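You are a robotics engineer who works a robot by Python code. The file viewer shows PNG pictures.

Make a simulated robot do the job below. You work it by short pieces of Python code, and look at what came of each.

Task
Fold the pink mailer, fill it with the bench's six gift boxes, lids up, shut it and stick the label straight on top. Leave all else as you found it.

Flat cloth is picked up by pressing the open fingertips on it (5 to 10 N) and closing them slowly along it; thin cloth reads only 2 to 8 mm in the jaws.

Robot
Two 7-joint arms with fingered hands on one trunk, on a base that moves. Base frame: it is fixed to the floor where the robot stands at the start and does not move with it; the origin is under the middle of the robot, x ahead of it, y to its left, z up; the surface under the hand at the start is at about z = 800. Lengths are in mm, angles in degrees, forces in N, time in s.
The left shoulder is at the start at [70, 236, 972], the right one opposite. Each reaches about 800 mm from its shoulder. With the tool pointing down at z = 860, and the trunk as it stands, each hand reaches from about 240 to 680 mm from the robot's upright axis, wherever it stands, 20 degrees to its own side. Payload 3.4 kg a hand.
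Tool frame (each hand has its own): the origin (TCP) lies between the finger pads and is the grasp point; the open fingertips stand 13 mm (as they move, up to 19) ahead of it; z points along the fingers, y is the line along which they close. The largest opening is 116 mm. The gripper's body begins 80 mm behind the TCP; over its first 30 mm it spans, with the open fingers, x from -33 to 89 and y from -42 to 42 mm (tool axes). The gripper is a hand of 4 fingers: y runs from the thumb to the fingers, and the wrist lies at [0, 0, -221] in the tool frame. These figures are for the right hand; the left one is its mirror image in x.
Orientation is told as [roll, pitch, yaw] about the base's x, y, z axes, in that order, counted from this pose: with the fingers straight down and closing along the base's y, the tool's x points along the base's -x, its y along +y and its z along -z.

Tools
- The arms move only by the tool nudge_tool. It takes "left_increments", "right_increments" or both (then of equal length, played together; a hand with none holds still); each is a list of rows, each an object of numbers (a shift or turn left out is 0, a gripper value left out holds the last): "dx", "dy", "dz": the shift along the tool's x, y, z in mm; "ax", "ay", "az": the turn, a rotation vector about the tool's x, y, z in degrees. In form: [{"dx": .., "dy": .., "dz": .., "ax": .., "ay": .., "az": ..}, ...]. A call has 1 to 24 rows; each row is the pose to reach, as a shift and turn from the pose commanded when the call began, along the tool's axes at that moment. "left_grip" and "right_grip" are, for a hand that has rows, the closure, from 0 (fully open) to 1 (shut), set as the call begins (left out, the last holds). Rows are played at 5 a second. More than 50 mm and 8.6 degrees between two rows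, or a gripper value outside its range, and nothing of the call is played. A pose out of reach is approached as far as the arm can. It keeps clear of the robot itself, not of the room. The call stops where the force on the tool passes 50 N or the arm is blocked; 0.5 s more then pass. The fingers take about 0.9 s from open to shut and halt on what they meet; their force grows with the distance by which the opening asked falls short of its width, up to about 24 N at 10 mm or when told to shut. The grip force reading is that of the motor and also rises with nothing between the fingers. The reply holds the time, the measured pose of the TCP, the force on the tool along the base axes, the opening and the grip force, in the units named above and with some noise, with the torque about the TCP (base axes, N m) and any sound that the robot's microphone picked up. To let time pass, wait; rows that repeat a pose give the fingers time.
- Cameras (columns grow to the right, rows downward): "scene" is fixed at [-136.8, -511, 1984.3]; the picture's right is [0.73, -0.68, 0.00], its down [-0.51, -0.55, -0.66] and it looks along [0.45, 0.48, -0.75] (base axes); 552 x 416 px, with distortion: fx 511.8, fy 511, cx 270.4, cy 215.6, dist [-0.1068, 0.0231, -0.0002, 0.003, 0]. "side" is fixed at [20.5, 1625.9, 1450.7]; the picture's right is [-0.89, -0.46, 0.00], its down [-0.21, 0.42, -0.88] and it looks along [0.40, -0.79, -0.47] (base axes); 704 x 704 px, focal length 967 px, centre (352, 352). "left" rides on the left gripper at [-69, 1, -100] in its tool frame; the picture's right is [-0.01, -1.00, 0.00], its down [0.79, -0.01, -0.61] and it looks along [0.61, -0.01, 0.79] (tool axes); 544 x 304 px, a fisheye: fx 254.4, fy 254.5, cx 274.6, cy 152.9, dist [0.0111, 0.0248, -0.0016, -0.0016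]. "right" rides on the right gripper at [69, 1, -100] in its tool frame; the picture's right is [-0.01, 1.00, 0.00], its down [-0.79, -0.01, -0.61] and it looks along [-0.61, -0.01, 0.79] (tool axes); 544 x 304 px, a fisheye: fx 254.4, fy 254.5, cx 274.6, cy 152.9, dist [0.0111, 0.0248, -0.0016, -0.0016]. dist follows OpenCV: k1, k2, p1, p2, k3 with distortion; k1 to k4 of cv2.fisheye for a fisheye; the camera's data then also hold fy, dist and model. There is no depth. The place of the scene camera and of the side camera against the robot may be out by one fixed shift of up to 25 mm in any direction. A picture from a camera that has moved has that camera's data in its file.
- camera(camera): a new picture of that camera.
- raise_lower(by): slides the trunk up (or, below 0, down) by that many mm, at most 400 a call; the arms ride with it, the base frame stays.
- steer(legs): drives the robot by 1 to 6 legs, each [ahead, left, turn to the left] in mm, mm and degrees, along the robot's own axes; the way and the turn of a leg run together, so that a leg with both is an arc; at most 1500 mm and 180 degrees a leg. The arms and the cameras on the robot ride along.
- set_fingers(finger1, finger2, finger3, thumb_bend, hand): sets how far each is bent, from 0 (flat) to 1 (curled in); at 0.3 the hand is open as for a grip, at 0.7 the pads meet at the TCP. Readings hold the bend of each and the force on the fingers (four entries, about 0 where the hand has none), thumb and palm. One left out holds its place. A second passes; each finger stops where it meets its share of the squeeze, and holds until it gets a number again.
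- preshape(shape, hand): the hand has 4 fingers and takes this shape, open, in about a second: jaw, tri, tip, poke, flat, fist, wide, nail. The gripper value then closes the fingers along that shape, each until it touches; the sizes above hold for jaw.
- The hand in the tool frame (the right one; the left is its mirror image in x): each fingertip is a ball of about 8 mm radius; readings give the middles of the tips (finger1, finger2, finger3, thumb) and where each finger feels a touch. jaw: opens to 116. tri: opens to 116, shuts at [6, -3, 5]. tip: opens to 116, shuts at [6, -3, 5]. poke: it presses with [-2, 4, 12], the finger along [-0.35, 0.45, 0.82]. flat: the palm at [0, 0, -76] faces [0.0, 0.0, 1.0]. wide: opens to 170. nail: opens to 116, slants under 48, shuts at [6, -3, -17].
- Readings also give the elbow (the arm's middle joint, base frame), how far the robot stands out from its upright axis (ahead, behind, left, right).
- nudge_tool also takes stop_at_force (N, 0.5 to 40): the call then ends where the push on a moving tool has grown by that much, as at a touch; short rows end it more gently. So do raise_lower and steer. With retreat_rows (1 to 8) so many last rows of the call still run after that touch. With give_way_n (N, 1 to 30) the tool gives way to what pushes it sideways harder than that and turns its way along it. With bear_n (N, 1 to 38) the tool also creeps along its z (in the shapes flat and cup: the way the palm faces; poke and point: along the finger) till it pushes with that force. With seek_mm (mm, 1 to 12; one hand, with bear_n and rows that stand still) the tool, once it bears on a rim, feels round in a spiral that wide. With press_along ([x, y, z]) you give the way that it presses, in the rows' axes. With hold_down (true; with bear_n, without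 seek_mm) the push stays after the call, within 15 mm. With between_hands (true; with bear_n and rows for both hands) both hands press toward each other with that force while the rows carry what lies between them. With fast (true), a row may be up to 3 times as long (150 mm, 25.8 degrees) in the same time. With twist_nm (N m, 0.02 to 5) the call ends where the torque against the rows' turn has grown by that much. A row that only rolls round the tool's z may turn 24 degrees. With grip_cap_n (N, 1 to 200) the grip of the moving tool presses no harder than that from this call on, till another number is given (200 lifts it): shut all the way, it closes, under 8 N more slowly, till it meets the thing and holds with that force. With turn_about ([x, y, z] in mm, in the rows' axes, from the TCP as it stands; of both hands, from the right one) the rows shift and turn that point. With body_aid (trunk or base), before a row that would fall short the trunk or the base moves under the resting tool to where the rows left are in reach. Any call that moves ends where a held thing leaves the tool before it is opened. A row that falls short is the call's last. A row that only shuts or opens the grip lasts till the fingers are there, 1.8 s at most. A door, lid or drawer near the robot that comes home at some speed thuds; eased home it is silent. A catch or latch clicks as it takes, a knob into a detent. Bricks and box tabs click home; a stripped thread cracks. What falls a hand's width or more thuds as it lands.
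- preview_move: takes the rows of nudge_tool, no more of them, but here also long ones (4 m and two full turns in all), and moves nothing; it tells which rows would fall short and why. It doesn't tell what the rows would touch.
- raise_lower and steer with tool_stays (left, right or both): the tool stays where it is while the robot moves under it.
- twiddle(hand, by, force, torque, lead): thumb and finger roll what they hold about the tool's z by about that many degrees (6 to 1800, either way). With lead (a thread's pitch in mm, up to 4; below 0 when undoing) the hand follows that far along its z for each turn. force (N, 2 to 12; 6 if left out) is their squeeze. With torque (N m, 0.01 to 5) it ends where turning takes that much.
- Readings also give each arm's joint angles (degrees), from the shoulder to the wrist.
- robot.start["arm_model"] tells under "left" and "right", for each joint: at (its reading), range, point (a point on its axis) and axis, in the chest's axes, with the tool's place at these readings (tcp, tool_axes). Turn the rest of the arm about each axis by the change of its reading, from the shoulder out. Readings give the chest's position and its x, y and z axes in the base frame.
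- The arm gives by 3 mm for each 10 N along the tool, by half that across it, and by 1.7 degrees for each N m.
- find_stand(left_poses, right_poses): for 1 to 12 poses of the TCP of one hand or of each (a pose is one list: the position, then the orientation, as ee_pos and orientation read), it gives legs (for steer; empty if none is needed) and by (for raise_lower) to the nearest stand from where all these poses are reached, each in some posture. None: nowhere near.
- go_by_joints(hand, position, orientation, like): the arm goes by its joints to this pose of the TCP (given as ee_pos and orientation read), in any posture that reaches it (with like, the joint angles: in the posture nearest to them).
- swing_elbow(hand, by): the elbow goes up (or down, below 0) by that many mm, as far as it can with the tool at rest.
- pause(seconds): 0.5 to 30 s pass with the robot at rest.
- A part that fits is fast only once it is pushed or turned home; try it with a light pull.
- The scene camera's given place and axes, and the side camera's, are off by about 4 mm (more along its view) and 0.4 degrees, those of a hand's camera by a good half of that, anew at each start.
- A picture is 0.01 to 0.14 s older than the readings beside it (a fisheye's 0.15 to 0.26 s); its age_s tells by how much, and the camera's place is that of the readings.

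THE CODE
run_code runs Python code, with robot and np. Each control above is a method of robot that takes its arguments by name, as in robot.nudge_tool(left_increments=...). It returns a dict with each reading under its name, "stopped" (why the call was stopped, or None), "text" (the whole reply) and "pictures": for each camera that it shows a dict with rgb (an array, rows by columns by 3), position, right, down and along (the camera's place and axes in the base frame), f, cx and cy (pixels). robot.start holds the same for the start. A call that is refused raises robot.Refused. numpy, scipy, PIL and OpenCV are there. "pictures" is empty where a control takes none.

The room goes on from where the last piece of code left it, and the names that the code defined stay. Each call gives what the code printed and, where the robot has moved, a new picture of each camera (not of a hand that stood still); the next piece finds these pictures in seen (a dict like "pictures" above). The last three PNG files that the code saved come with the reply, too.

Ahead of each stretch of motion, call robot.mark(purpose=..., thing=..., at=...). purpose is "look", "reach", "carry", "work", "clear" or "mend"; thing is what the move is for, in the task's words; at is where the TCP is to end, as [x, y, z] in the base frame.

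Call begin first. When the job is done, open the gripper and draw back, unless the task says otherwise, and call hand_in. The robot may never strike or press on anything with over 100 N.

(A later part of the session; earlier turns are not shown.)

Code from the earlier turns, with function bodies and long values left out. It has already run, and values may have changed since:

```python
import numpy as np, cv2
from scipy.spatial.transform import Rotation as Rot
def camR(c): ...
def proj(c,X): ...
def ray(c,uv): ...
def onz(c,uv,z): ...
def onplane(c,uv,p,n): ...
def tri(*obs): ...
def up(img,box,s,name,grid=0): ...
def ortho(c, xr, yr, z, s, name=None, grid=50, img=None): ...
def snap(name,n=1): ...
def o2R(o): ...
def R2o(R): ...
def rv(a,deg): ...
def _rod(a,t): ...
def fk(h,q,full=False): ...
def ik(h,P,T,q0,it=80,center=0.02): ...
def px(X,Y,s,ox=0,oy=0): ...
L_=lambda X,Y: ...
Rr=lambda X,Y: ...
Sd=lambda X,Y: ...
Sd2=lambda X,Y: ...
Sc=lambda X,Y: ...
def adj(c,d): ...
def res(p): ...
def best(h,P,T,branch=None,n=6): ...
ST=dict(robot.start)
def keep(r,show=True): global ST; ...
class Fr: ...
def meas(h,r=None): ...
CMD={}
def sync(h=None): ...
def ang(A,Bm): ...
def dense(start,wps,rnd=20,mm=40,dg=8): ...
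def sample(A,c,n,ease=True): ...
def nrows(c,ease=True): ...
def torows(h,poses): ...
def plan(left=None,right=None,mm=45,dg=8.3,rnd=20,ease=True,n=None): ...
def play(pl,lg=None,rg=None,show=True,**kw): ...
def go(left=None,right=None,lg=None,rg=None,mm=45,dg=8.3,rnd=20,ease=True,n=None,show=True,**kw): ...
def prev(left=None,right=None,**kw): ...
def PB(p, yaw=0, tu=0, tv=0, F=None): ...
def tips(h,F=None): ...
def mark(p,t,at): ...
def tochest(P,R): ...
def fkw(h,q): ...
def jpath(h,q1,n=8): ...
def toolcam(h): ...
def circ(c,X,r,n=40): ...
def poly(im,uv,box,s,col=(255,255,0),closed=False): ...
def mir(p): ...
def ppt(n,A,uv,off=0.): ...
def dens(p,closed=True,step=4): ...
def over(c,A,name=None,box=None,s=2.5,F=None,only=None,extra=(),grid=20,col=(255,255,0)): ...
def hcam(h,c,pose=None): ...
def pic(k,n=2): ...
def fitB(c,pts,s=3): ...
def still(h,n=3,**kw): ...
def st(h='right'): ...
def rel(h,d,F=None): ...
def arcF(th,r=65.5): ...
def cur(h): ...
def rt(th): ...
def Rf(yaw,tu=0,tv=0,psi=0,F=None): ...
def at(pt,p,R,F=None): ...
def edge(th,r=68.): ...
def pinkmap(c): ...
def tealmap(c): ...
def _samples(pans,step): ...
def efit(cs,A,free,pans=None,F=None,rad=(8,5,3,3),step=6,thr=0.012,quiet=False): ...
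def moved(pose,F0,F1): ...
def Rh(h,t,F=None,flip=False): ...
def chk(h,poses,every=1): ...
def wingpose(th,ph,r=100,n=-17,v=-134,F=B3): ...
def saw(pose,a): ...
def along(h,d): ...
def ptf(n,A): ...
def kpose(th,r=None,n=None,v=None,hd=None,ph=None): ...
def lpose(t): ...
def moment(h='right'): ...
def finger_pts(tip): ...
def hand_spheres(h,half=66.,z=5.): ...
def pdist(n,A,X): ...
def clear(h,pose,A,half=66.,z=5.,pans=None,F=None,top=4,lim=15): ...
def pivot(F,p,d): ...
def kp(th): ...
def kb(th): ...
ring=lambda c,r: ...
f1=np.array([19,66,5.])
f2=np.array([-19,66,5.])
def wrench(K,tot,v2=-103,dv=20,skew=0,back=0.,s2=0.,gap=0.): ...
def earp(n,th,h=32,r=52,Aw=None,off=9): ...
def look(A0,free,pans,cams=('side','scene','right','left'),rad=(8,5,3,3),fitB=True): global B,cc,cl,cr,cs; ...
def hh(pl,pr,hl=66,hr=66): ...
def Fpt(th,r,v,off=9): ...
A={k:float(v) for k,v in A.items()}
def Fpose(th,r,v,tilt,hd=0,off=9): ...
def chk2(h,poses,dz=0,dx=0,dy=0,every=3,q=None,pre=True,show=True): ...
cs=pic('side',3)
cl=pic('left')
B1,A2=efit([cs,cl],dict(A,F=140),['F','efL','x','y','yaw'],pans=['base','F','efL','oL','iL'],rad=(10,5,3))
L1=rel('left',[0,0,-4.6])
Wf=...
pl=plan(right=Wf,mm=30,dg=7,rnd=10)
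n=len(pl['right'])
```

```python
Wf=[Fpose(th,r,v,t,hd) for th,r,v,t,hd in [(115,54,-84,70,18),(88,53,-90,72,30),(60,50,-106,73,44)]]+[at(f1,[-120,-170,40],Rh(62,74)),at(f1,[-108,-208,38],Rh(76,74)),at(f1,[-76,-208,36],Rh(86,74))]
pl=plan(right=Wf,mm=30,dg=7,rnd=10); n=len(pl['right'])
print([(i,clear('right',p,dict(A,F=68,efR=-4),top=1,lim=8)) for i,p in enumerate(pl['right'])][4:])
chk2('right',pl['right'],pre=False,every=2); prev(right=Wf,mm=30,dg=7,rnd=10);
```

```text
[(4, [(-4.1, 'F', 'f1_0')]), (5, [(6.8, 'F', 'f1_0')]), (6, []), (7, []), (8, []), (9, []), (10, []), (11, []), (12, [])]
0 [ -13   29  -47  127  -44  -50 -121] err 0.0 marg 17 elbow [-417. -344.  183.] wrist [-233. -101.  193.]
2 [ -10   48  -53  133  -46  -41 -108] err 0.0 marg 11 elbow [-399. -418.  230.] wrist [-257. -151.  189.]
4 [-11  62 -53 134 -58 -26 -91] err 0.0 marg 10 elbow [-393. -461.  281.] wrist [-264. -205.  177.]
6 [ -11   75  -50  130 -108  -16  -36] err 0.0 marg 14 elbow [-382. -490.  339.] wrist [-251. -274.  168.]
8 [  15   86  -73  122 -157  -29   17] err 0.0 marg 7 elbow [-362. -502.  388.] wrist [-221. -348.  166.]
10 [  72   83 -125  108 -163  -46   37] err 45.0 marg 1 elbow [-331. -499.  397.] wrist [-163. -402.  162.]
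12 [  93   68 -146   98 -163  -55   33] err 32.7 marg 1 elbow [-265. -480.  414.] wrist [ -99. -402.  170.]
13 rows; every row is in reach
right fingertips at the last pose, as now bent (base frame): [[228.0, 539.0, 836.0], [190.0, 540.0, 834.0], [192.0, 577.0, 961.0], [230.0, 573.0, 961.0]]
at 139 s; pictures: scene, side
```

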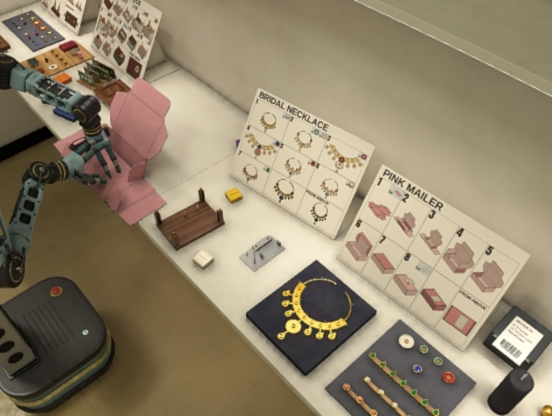

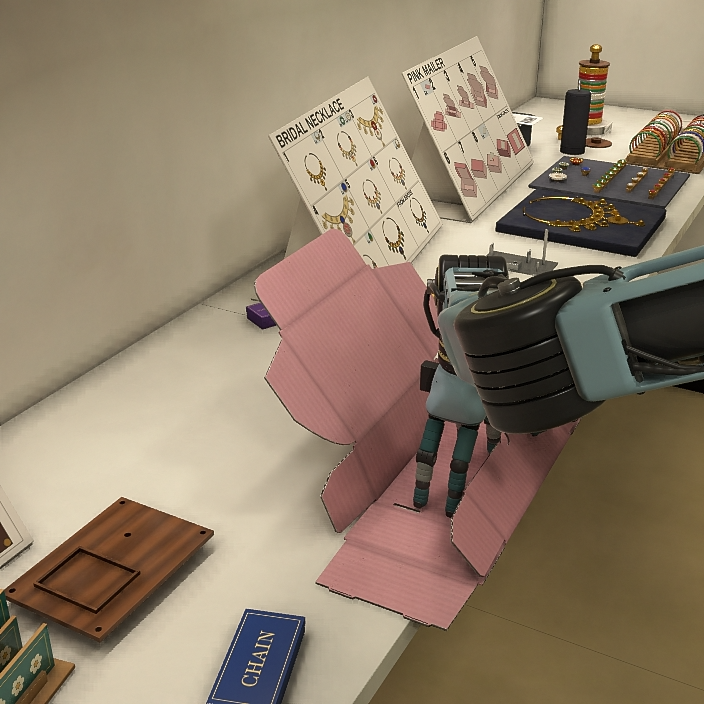

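```python
pl['left']=[(CMD['left'][0]+(L1[0]-CMD['left'][0])*min(1,(i+1)/2),L1[1]) for i in range(n)]
mark('reach','front right ear of the pink mailer',Wf[-1][0])
play(pl); st('right'); st('left'); print(ST['right_joint angles'],ST['left_joint angles'])
sync('right')
cs=pic('side',3); cl=pic('left'); cr=pic('right'); cc=pic('scene',3)
B1,A2=efit([cs,cl],dict(A,F=70,efL=-2),['F','efL','x','y','yaw'],pans=['base','F','efL','oL','iL'],rad=(10,5,3))
over(cs,A2,'a.png',(300,300,704,660),2.5,F=B1); over(cr,A2,'b.png',None,2,F=B1);over(cl,A2,'c.png',None,2,F=B1);
```

```text
t=143.1 stop=None
  l pos [321.4, 777.0, 814.1] ori [0.0, 0.3, 180.1] F [-0.1, 1.3, 13.5] w 115.3 gf 0.0
  r pos [209.5, 552.7, 898.0] ori [-74.3, 0.5, 174.9] F [-0.4, 0.7, -0.1] w 115.1 gf 0.0
   right tcp [ -96.1 -193.    98. ] cmd [ -94.  -193.3  100.8] F [-0.4  0.7 -0.1] ff [0.1, 0.0, 0.0, 0.0, 0.0, 0.1] 
   tips [[-77.6, -206.9, 33.0], [-115.3, -205.7, 32.7], [-114.2, -170.2, 160.2], [-76.1, -171.5, 160.4]]
   left tcp [11.8 33.2 14.1] cmd [11.6 33.6  8.7] F [-0.1  1.3 13.5] ff [3.3, 3.0, 3.4, 0.0, 4.0, 0.0] 
   tips [[-5.9, -32.6, 9.9], [31.3, -32.3, 9.9], [30.2, 98.7, 10.0], [-8.5, 99.2, 8.7]]
[-11.7, 59.8, -17.1, 98.3, -44.3, 65.2, -107.3] [64.9, 16.3, -92.5, 78.9, 67.4, -76.4, -23.0]
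fit {'F': 71.1, 'efL': -0.5, 'x': 312.3, 'y': 744.2, 'yaw': -0.0} n [154, 39] med 0.28
at 143 s; pictures: scene, right, side, a.png, b.png, c.png
```

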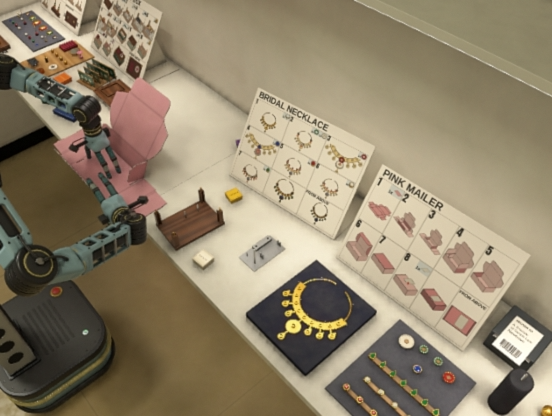

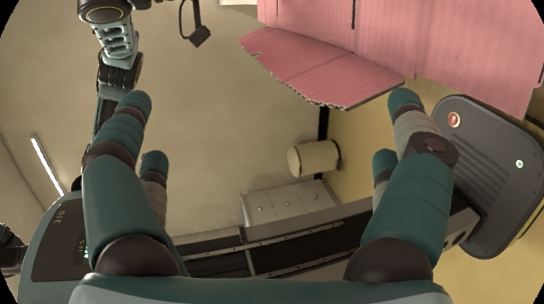

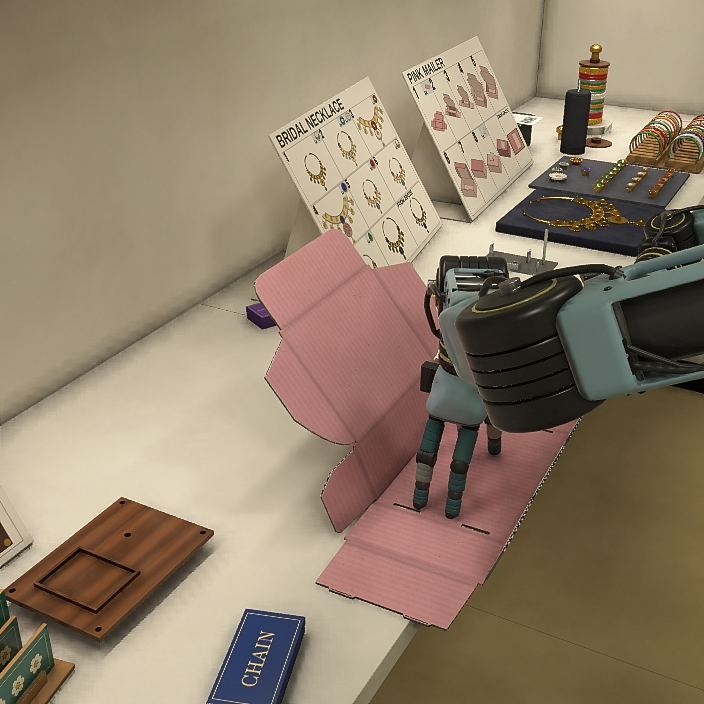

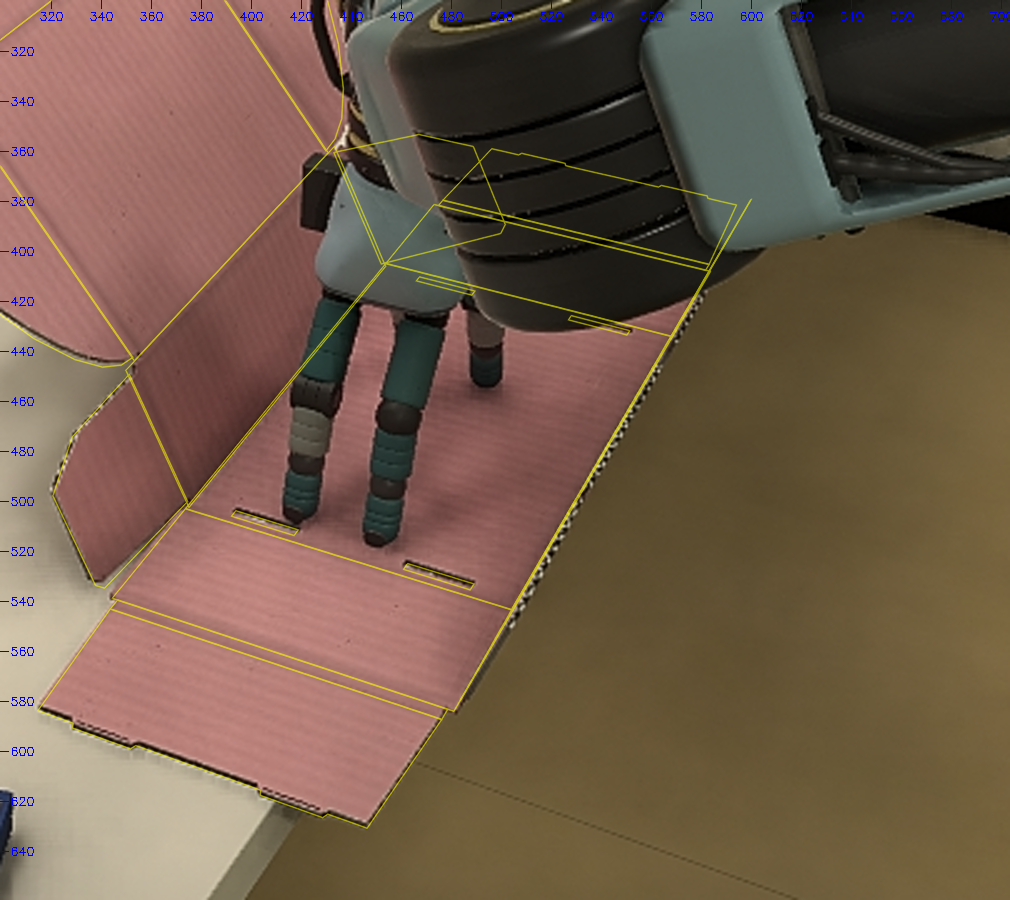

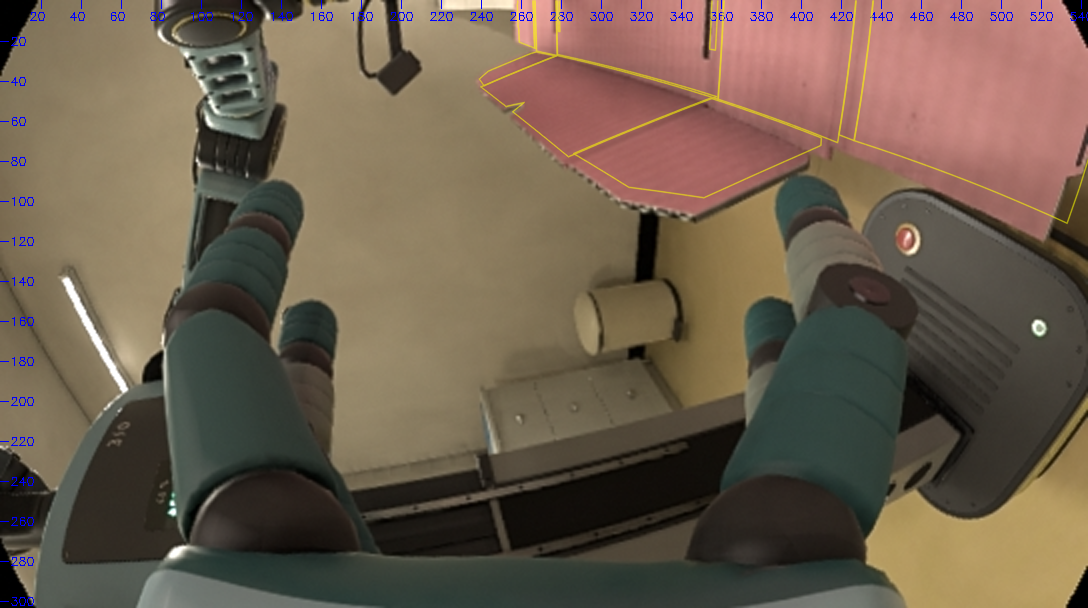

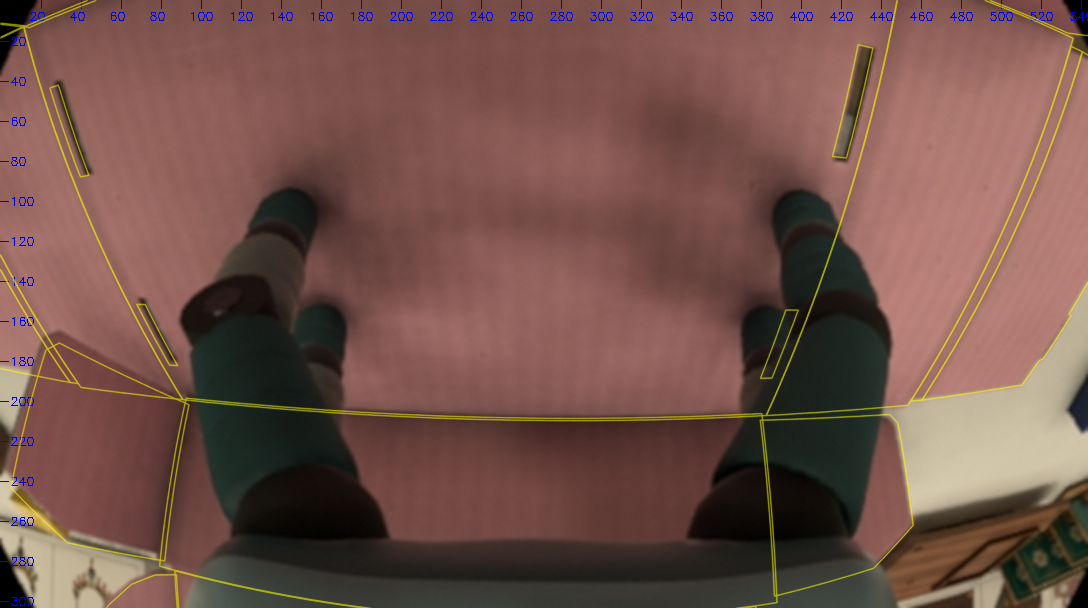

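```python
B1,A2=efit([cs,cl,cr,cc],dict(A2,efR=-4),['F','efR','x','y','yaw'],pans=['base','F','efR','oL','iL','oR','iR','ekL','lid','T'],F=B1,rad=(7,5,3))
Br,A3=efit([cr],A2,['efR','x','y'],pans=['base','F','efR','oR','iR'],F=B1,rad=(7,5,3))
over(cr,A3,'b.png',None,2,F=Br); over(cs,A2,'a.png',(240,200,704,660),2.2,F=B1)
B=B1; A=dict(A2); print(tips('right'))
```

```text
fit {'F': 72.4, 'efR': 198.3, 'x': 309.9, 'y': 745.4, 'yaw': -0.7} n [199, 51, 124, 240] med 0.65
fit {'efR': 203.3, 'x': 309.0, 'y': 747.2} n [109] med 0.55
[[ -79.5 -207.9   33. ]
 [-117.2 -206.6   32.7]
 [-115.9 -171.   160.2]
 [ -77.8 -172.5  160.4]]
at 143 s; pictures: b.png, a.png
```

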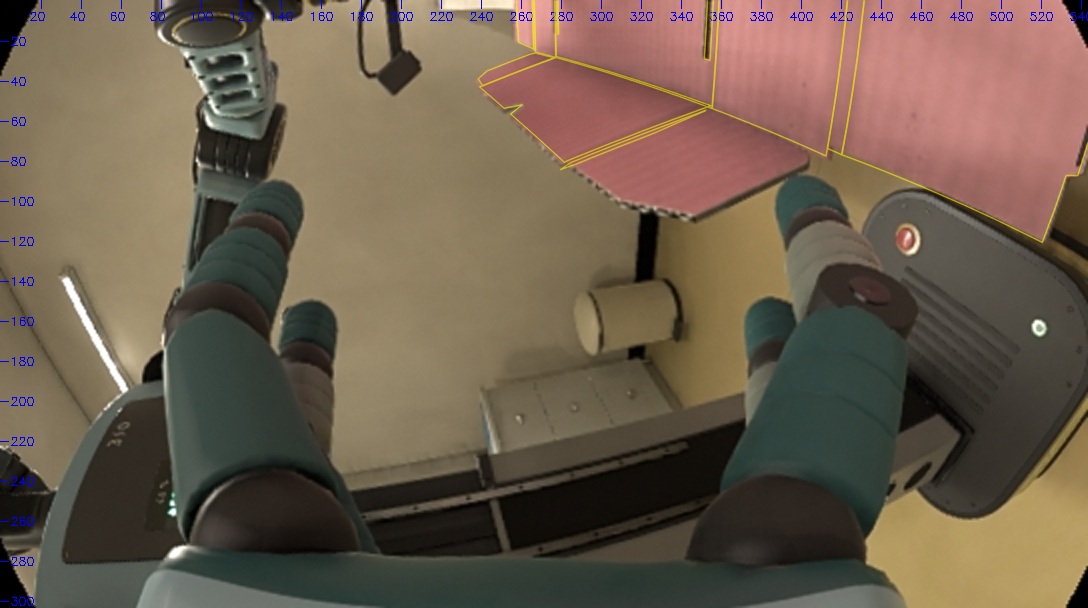

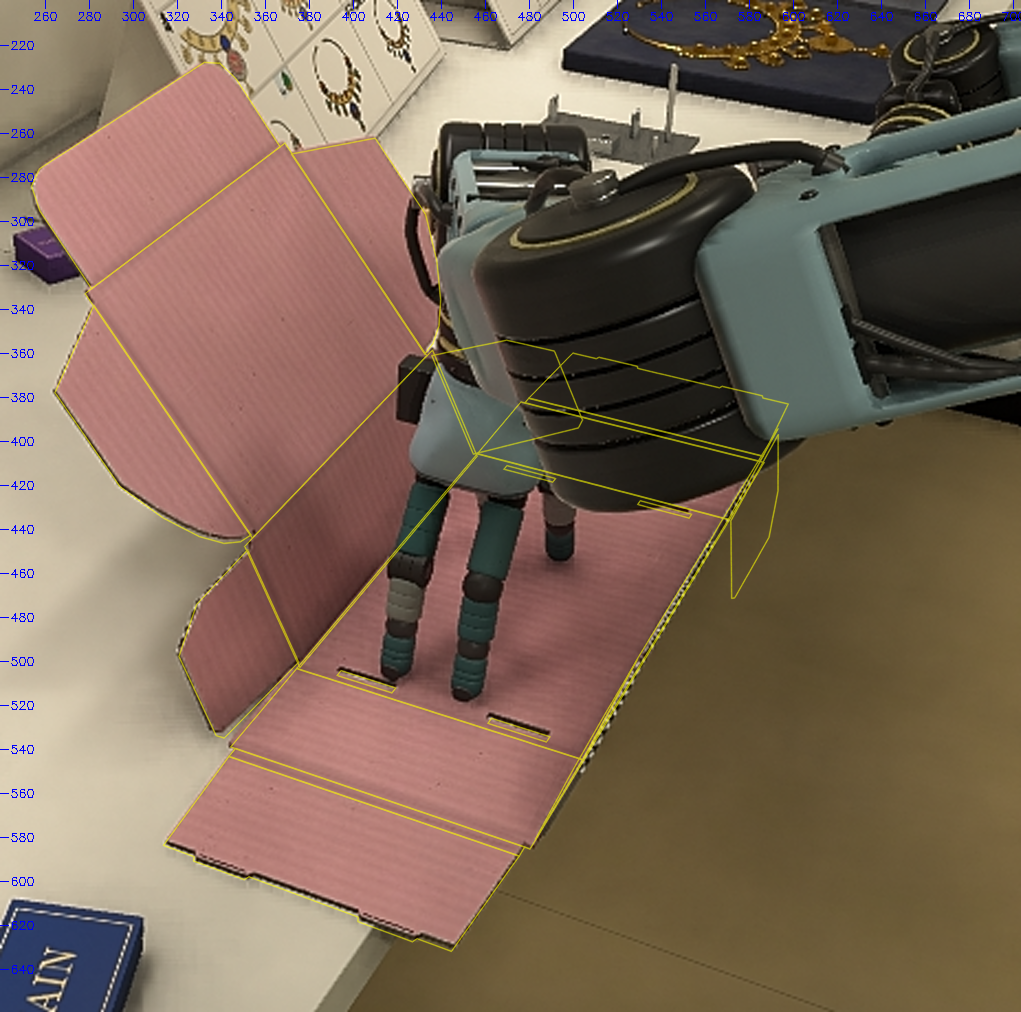

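```python
src=open('lib5.py').read().replace("X=pts(p); return np.concatenate([((proj(c,X[i])-q)*nn).sum(1) for c,(i,q,nn) in zip(cs,obs)])","X=pts(p); return np.concatenate([((proj(c,X[i])-q)*nn).sum(1) for c,(i,q,nn) in zip(cs,obs)]+[(p-p00)*.05])").replace("        def res(p):","        p00=p.copy()\n        def res(p):").replace("so=least_squares(res,p,loss='cauchy',f_scale=max(.7,R_/5),diff_step=None,x_scale=1.)","so=least_squares(res,p,loss='cauchy',f_scale=max(.7,R_/5),bounds=(p-15,p+15),x_scale=1.)")
open('lib5.py','w').write(src); exec(src)
A={k:float(v) for k,v in A.items()}; A['efR']=-3; B=Fr(309.5,746,-0.7,800.)
_,A=efit([cr],A,['efR','F'],pans=['F','efR'],rad=(6,4,3))
A={k:float(v) for k,v in A.items()}
TH_=[(-3,34,62,13,86),(0,33,52,10,86),(15,32,51,9,87),(35,31,51,9,88),(55,30,51,9,89),(75,28,51,9,90),(95,26,51,9,91),(115,25,51,9,92),(135,23,51,9,93),(163,22,51,9,94)]
W=[at(f2,earp('efR',th,h=h,r=r,off=o),Rh(hd,74)) for th,h,r,o,hd in TH_]
for t_,p in zip(TH_,W): print(t_[0],B.l(p[0]+p[1]@f2).round(),clear('right',p,dict(A,efR=t_[0]),top=3,lim=14),hh(cur('left'),p))
prev(right=W,mm=22,rnd=5);
```

```text
fit {'efR': 0.0, 'F': 70.1} n [92] med 0.24
-3 [-101. -174.   27.] [(3.2, 'efR', 'f2_1')] (133.0, 'body', 'th_0')
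0 [ -95. -165.   29.] [(-0.3, 'efR', 'f2_3')] (122.6, 'body', 'th_0')
15 [ -81. -165.   33.] [(0.0, 'efR', 'f2_0')] (119.0, 'body', 'th_0')
35 [ -64. -160.   38.] [(0.0, 'efR', 'f2_0')] (111.2, 'f1_7', 'f1_0')
55 [ -50. -150.   42.] [(0.0, 'efR', 'f2_0')] (98.5, 'f1_7', 'f1_0')
75 [ -40. -135.   43.] [(0.0, 'efR', 'f2_0'), (13.2, 'ekR', 'f1_0')] (83.0, 'f1_7', 'f1_0')
95 [ -35. -118.   43.] [(0.0, 'efR', 'f2_0'), (4.8, 'ekR', 'f1_1')] (65.7, 'f1_7', 'f1_0')
115 [ -36. -100.   42.] [(0.0, 'efR', 'f2_0'), (6.5, 'ekR', 'f1_4')] (47.6, 'f1_7', 'f1_0')
135 [-42. -83.  37.] [(0.0, 'efR', 'f2_0'), (9.7, 'ekR', 'f1_7')] (30.7, 'f1_5', 'f1_0')
163 [-60. -67.  30.] [(-0.0, 'efR', 'f2_0')] (17.2, 'f1_3', 'f1_0')
11 rows; every row is in reach
right fingertips at the last pose, as now bent (base frame): [[287.0, 681.0, 830.0], [249.0, 678.0, 831.0], [246.0, 716.0, 957.0], [284.0, 718.0, 957.0]]
at 143 s; pictures: scene, side
```

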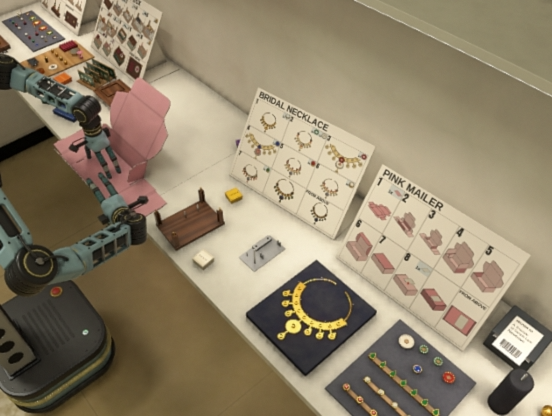

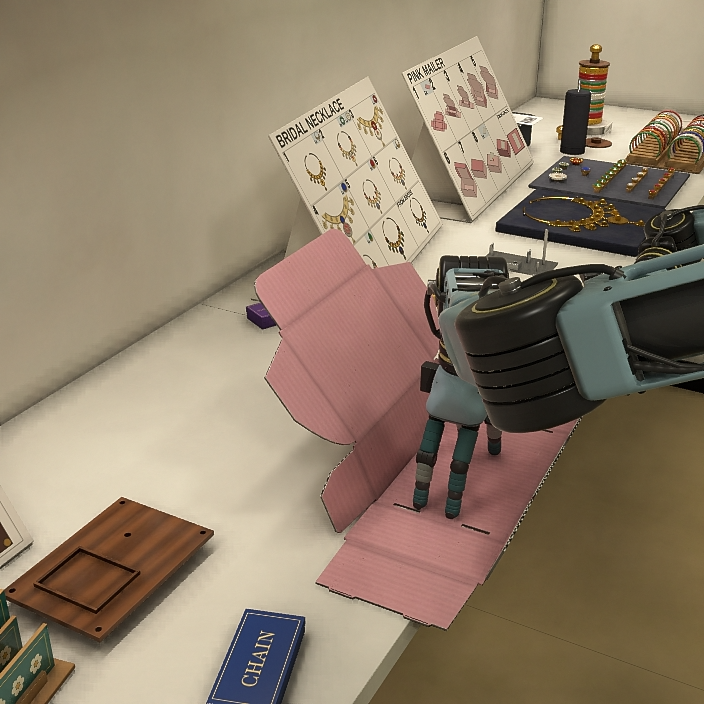

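```python
mark('work','front right ear of the pink mailer',W[-1][0])
go(right=W,mm=22,rnd=5); st('right')
cr0=pic('right'); _,Ax=efit([cr0],dict(A,efR=160),['efR'],pans=['efR'],rad=(6,4,3))
W2=[at(f2,earp('efR',130,h=24,r=52),Rh(92,74)),at(f2,earp('efR',95,h=26,r=52),Rh(88,74)),at(f2,[-48,-160,44],Rh(82,75))]
mark('clear','front right ear of the pink mailer',W2[-1][0])
go(right=W2,mm=32,rnd=8); st('right'); sync('right')
cs=pic('side',3); cl=pic('left'); cr=pic('right')
_,A2=efit([cr,cl,cs],dict(A,efR=85),['efR','F'],pans=['efR','F'],rad=(6,4,3))
over(cr,A2,'b.png',None,2); over(cl,A2,'c.png',None,2);
```

```text
t=145.9 stop=None
  l pos [321.4, 776.8, 813.9] ori [0.0, 0.2, 180.1] F [-0.8, 0.3, 13.4] w 115.2 gf 0.0
  r pos [266.6, 694.5, 895.4] ori [-73.6, -0.1, -176.5] F [0.5, -0.7, 0.5] w 115.3 gf 0.1
   right tcp [-42.3 -52.   95.4] cmd [-41.8 -52.2  94.5] F [ 0.5 -0.7  0.5] ff [0.0, 0.8, 0.0, 0.1, 0.0, 0.1] 
   tips [[-22.6, -63.9, 30.4], [-60.2, -66.8, 32.0], [-62.8, -31.2, 157.6], [-24.9, -27.0, 157.3]]
fit {'efR': 160.8} n [1] med 0.0
t=147.4 stop=None
  l pos [321.4, 776.9, 814.2] ori [0.1, 0.3, 180.0] F [0.2, 0.7, 14.4] w 115.9 gf 0.0
  r pos [279.2, 596.0, 907.2] ori [-74.9, 0.2, 171.3] F [0.5, -0.4, 0.8] w 115.3 gf 0.0
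   right tcp [ -28.5 -150.4  107.2] cmd [ -27.5 -150.5  109. ] F [ 0.5 -0.4  0.8] ff [0.1, 0.1, 0.0, 0.0, 0.1, 0.0] 
   tips [[-11.2, -164.7, 42.0], [-48.7, -160.0, 41.9], [-44.7, -127.0, 169.8], [-6.8, -130.9, 169.7]]
fit {'efR': 82.3, 'F': 67.7} n [61, 6, 43] med 0.5
at 147 s; pictures: scene, right, side, b.png, c.png
```

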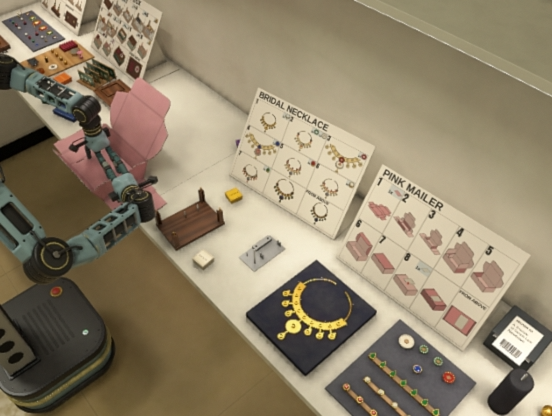

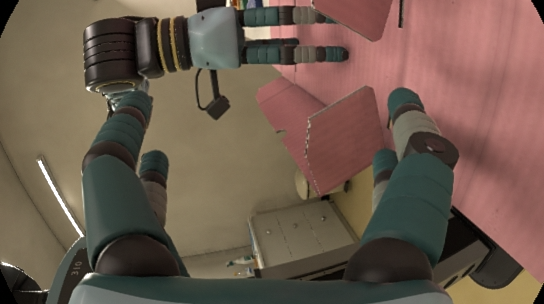

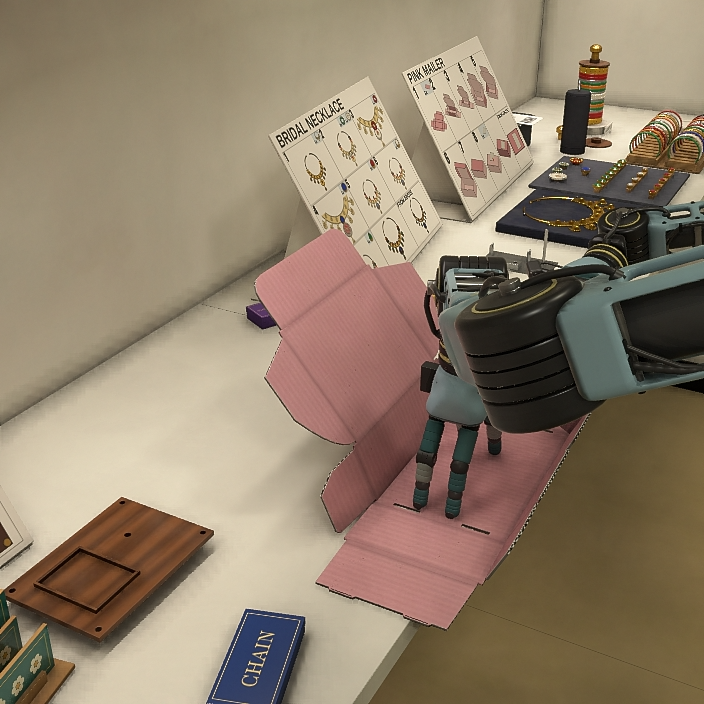

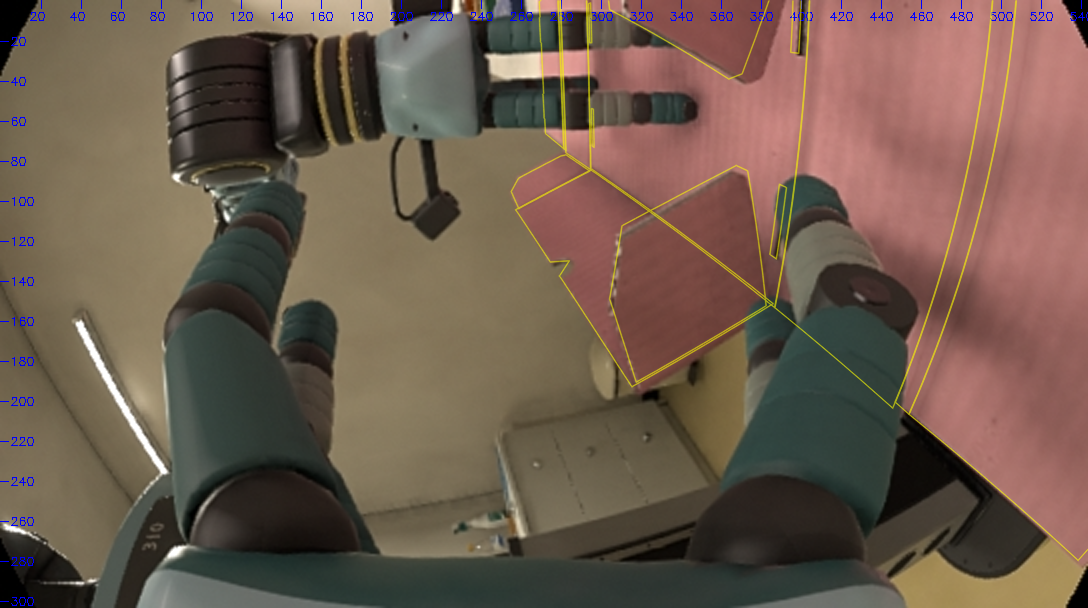

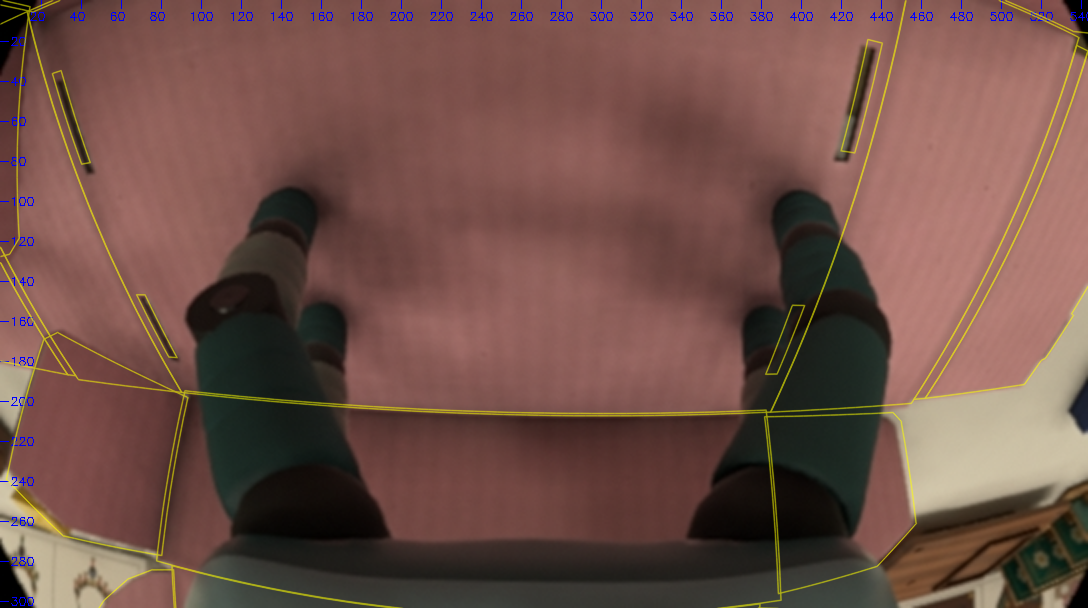

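```python
A={k:float(v) for k,v in A2.items()}
SP=82.
def sidepose(sg,u,v,w,hd,tilt,span=SP):
    # sg=-1 right side (right hand), +1 left side (left hand); (u,v,w): rear upper fingertip; v given for the right side
    R=Rh(hd if sg<0 else -hd,tilt,flip=True); pt=np.array([19.*sg,span/2,5])
    return at(pt,[u,-sg*v,w],R)
def chain(al,r=122): a=np.radians(al); return -116-r*np.cos(a)-9*np.sin(a),1+r*np.sin(a)-9*np.cos(a)
def sideA(sg,al,ph,A0=None,**k):
    n='R' if sg<0 else 'L'; a=dict(A0 or A); a.update({'o'+n:al,'s'+n:ph/2,'i'+n:ph/2}); a.update(k); return a
LIFT=[(8,-54,55,90),(22,-53,55,89),(38,-52,57,86),(52,-42,63,81),(66,-18,73,76),(80,8,84,72),(90,19,90,69)]
Wl=[sidepose(-1,u,*chain(al),hd,t) for al,u,hd,t in LIFT]
Wp=[sidepose(-1,-95,-266,30,55,90),sidepose(-1,-88,-266,-27,55,90),sidepose(-1,-55,-237,-27,55,90)]
for p in Wp: print(clear('right',p,A,half=41,top=3,lim=20))
for l,p in zip(LIFT,Wl): print(l[0],clear('right',p,sideA(-1,l[0],0),half=41,top=4,lim=20),B.l(p[0]-221*p[1][:,2]).round())
# roll-over by 180 deg on the way out
P0,R0_=CMD['right']
def rolled(p,deg): return p[0],p[1]@rv([0,0,1],deg)
for sgn in (1,-1):
    Wr=[(B.w([-90,-205,125]),Rh(74,79)@rv([0,0,1],sgn*35)),(B.w([-135,-245,90]),Rh(64,84)@rv([0,0,1],sgn*105)),(B.w([-128,-258,25]),Rh(57,89)@rv([0,0,1],sgn*165))]+Wp[1:]
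    pl=plan(right=Wr+Wl,mm=45,dg=12,rnd=10); print(sgn); chk2('right',pl['right'],pre=False,every=4)
```

```text
[]
[]
[(5.0, 'iR', 'f2_5'), (6.9, 'bench', 'f2_0')]
8 [(-8.3, 'iR', 'f2_4'), (5.9, 'bench', 'f3_0')] [-199. -412.  -32.]
22 [(-3.6, 'iR', 'f2_4'), (5.8, 'bench', 'f3_0')] [-199. -407.    1.]
38 [(0.0, 'iR', 'f2_0'), (7.2, 'bench', 'f3_0')] [-192. -399.   44.]
52 [(-1.6, 'iR', 'f1_0'), (5.3, 'bench', 'f3_0')] [-163. -394.   86.]
66 [(-7.9, 'iR', 'f1_0'), (9.6, 'bench', 'f3_7'), (28.2, 'post', 'bbox')] [-103. -387.  124.]
80 [(-3.9, 'iR', 'f1_0'), (20.3, 'post', 'ring')] [ -35. -370.  150.]
90 [(0.0, 'iR', 'f1_0')] [  -0. -351.  166.]
1
0 [  1  53 -24  95 -49  60 -93] err 0.0 marg 49 elbow [-355. -443.  257.] wrist [ -73. -372.  164.]
4 [-27  69 -13 104 -19  53 -74] err 0.0 marg 39 elbow [-406. -486.  327.] wrist [-166. -422.  152.]
8 [-26  79 -30 101   9  55 -55] err 0.0 marg 40 elbow [-392. -499.  362.] wrist [-220. -440.  117.]
12 [-12  71 -49  88  14  62 -16] err 0.0 marg 53 elbow [-390. -484.  320.] wrist [-240. -445.   57.]
16 [  5  41 -60  42   9  79  22] err 0.0 marg 36 elbow [-349. -395.  212.] wrist [-232. -439.  -66.]
20 [ 11  68 -60  93   2  45  38] err 0.0 marg 51 elbow [-347. -477.  311.] wrist [-147. -394.   96.]
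23 [ 43  55 -72  79 -34  59  72] err 0.0 marg 56 elbow [-256. -441.  305.] wrist [   0. -351.  166.]
-1
0 [   0   52  -21   96  -51   60 -104] err 0.0 marg 48 elbow [-360. -441.  254.] wrist [ -76. -372.  167.]
4 [ -29   34   14  106  -63   73 -148] err 0.0 marg 24 elbow [-469. -389.  223.] wrist [-173. -421.  158.]
8 [ -19   -2   40  102  -87  104 -171] err 24.3 marg 1 elbow [-453. -242.  166.] wrist [-226. -440.  119.]
12 [ -16   -4   44   90  -89  104 -171] err 80.7 marg 1 elbow [-440. -232.  163.] wrist [-245. -442.   59.]
16 [   0    7   41   42  -90   98 -171] err 145.2 marg 1 elbow [-363. -285.  163.] wrist [-228. -434.  -67.]
20 [ -13    5   23   94  -92   88 -171] err 105.1 marg 1 elbow [-416. -269.  161.] wrist [-144. -393.  102.]
23 [  12   21   -2   80  -90   92 -171] err 98.8 marg 1 elbow [-304. -330.  187.] wrist [  -0. -351.  167.]
at 147 s; pictures: none, as the robot has not moved
```

```python
LIFT=[(8,-54,55,90),(22,-54,56,88),(38,-53,62,84),(52,-50,74,79),(64,-44,87,75),(76,-14,90,72),(88,19,90,69)]
Wl=[sidepose(-1,u,*chain(al),hd,t) for al,u,hd,t in LIFT]
for l,p in zip(LIFT,Wl): print(l[0],clear('right',p,sideA(-1,l[0],0),half=41,top=4,lim=20),B.l(p[0]-221*p[1][:,2]).round())
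Wr=[(B.w([-92,-200,125]),Rh(74,79)@rv([0,0,1],30)),(B.w([-140,-240,90]),Rh(64,84)@rv([0,0,1],100)),(B.w([-128,-255,15]),Rh(57,89)@rv([0,0,1],165)),Wp[1]]
pl=plan(right=Wr,mm=45,dg=13,rnd=14); n=len(pl['right'])
print(n,[(i,clear('right',p,A,half=66 if i<2 else 41,top=1,lim=20)) for i,p in enumerate(pl['right'])])
prev(right=Wr+[Wp[2]]+Wl,mm=45,dg=13,rnd=10);
```

```text
8 [(-8.3, 'iR', 'f2_4'), (5.9, 'bench', 'f3_0')] [-199. -412.  -32.]
22 [(-3.8, 'iR', 'f2_4'), (7.5, 'bench', 'f3_0')] [-197. -410.    5.]
38 [(0.0, 'iR', 'f2_0'), (9.1, 'bench', 'f3_0')] [-177. -411.   52.]
52 [(0.0, 'iR', 'f2_0'), (10.3, 'bench', 'f3_0')] [-132. -414.   94.]
64 [(0.0, 'iR', 'f2_0'), (10.0, 'bench', 'f3_7'), (23.2, 'post', 'bbox'), (27.7, 'post', 'wrist')] [ -75. -405.  126.]
76 [(0.0, 'iR', 'f1_0'), (18.2, 'post', 'ring')] [ -33. -382.  148.]
88 [(-0.0, 'iR', 'f1_0'), (28.9, 'post', 'ring')] [  -0. -355.  165.]
17 [(0, []), (1, [(29.5, 'post', 'cam')]), (2, []), (3, []), (4, []), (5, []), (6, []), (7, []), (8, []), (9, []), (10, []), (11, []), (12, []), (13, []), (14, []), (15, [(19.0, 'iR', 'f2_0')]), (16, [])]
23 rows; right hand would fall short: row 16, 17, 18, 19, 20, 21 (row 16: the arm is stretched; short by 33.0 mm and 306.0 degrees; another posture of the arm reaches the last pose; with body_aid the robot looks for a place from which the rows are in reach)
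right fingertips at the last pose, as now bent (base frame): [[290.0, 626.0, 949.0], [328.0, 625.0, 949.0], [327.0, 578.0, 825.0], [289.0, 578.0, 826.0]]
at 147 s; pictures: scene, side
```

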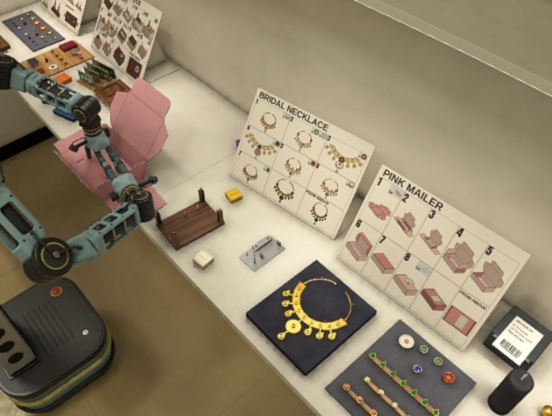

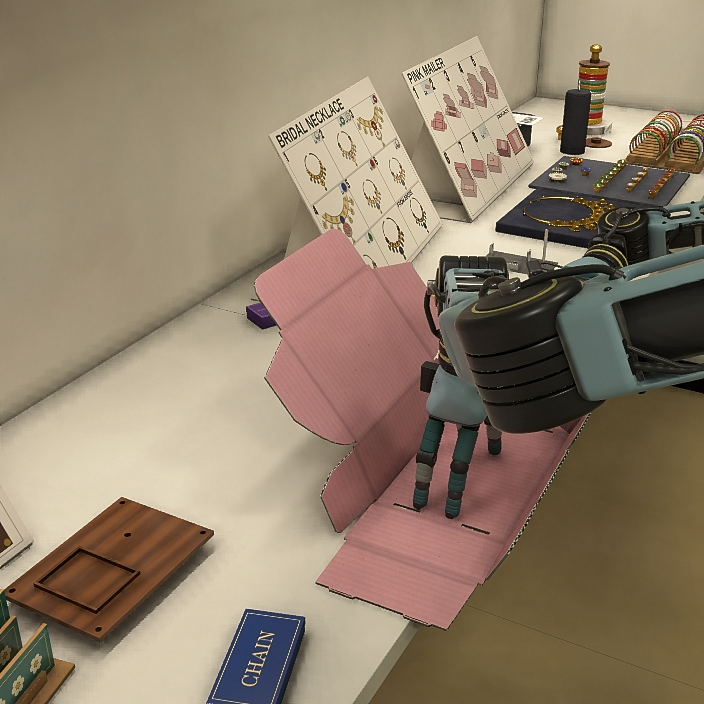

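```python
def torows(h,poses):
    P0,R0_=CMD[h]; out=[]; last=np.zeros(3)
    for P,R in poses:
        d=R0_.T@(P-P0); a=np.degrees(Rot.from_matrix(R0_.T@R).as_rotvec()); n=np.linalg.norm(a)
        if n>90:
            b=a*(n-360)/n
            if np.linalg.norm(b-last)<np.linalg.norm(a-last): a=b
        last=a; out.append(dict(zip(['dx','dy','dz','ax','ay','az'],[round(float(x),3) for x in np.r_[d,a]])))
    return out
prev(right=Wr+[Wp[2]]+Wl,mm=45,dg=13,rnd=10); print([ (r['ax'],r['ay'],r['az']) for r in torows('right',pl['right'])][-4:])
```

```text
23 rows; every row is in reach
right fingertips at the last pose, as now bent (base frame): [[290.0, 626.0, 949.0], [328.0, 625.0, 949.0], [327.0, 578.0, 825.0], [289.0, 578.0, 826.0]]
[(37.684, -13.842, 160.265), (40.136, -18.295, 168.974), (41.645, -21.522, 174.247), (42.495, -23.409, 177.186)]
at 147 s; pictures: scene, side
```

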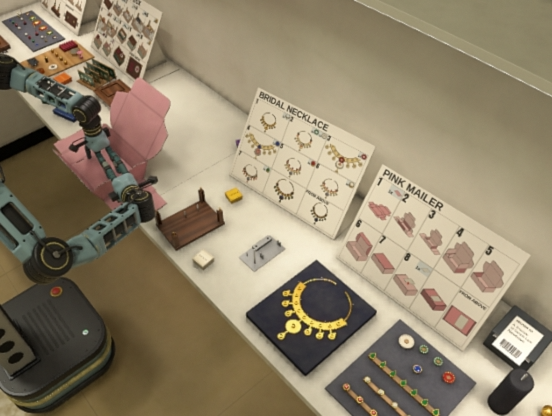

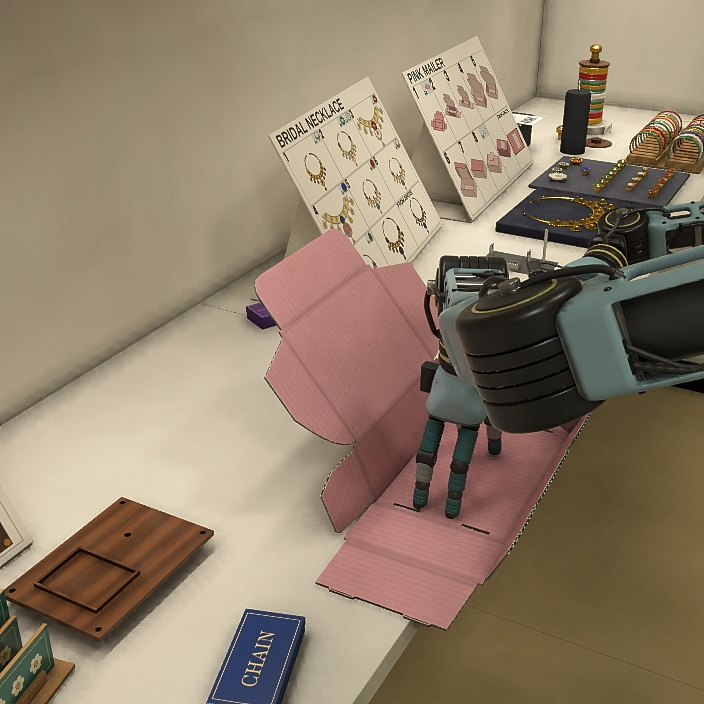

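```python
Lw=[rel('left',[0,0,15]),rel('left',[-3,26,15]),rel('left',[-3,26,-0.6])]
pll=plan(left=Lw,rnd=5,n=10)['left']; pl['left']=pll+[pll[-1]]*(n-10)
mark('reach','right side wall of the pink mailer',Wp[1][0])
play(pl,rg=0.431,fast=True); st('right'); st('left'); print(ST['right_joint angles'],ST['right_fingertips'])
sync('right')
cs=pic('side',3); cl=pic('left'); cr=pic('right'); cc=pic('scene',3)
B1,_=efit([cs,cl,cc],A,['x','y','yaw'],pans=['base','oL','iL','oR','iR','ekL','lid','T'],rad=(6,4,3))
over(cr,A,'b.png',None,2,F=B1); over(cl,A,'c.png',None,2,F=B1);
```

```text
t=152.1 stop=None
  l pos [316.8, 802.3, 812.7] ori [0.1, 0.2, 179.9] F [-2.0, 0.3, 15.9] w 114.6 gf 0.0
  r pos [199.4, 483.1, 735.9] ori [89.8, 0.3, -35.4] F [-0.5, -0.1, -0.2] w 66.5 gf 0.0
  ! off by [-0.5 -5.   3.9]
   right tcp [-106.9 -264.2  -64.1] cmd [-106.9 -264.2  -64.1] F [-0.5 -0.1 -0.2] ff [0.0, 0.0, 0.0, 0.0, 0.0, 0.0] 
   tips [[-119.1, -249.5, -22.8], [-87.9, -270.9, -23.1], [-88.4, -270.9, -105.4], [-120.3, -249.4, -105.0]]
   left tcp [ 6.6 56.4 12.7] cmd [ 8.3 57.5  8.1] F [-2.   0.3 15.9] ff [4.3, 4.0, 4.0, 0.0, 3.4, 0.0] 
   tips [[-11.8, -11.1, 8.7], [26.3, -9.6, 8.1], [25.0, 122.5, 8.6], [-11.5, 122.6, 8.6]]
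[0.8, 38.7, -45.2, 40.9, -3.5, 79.7, 27.7] [[18.6, 41.2, 5.0], [-19.2, 41.1, 5.2], [-19.2, -41.2, 5.2], [19.3, -41.0, 4.7]]
fit {'x': 310.5, 'y': 745.1, 'yaw': -0.7} n [134, 52, 197] med 0.73
at 152 s; pictures: scene, right, left, side, b.png, c.png
```

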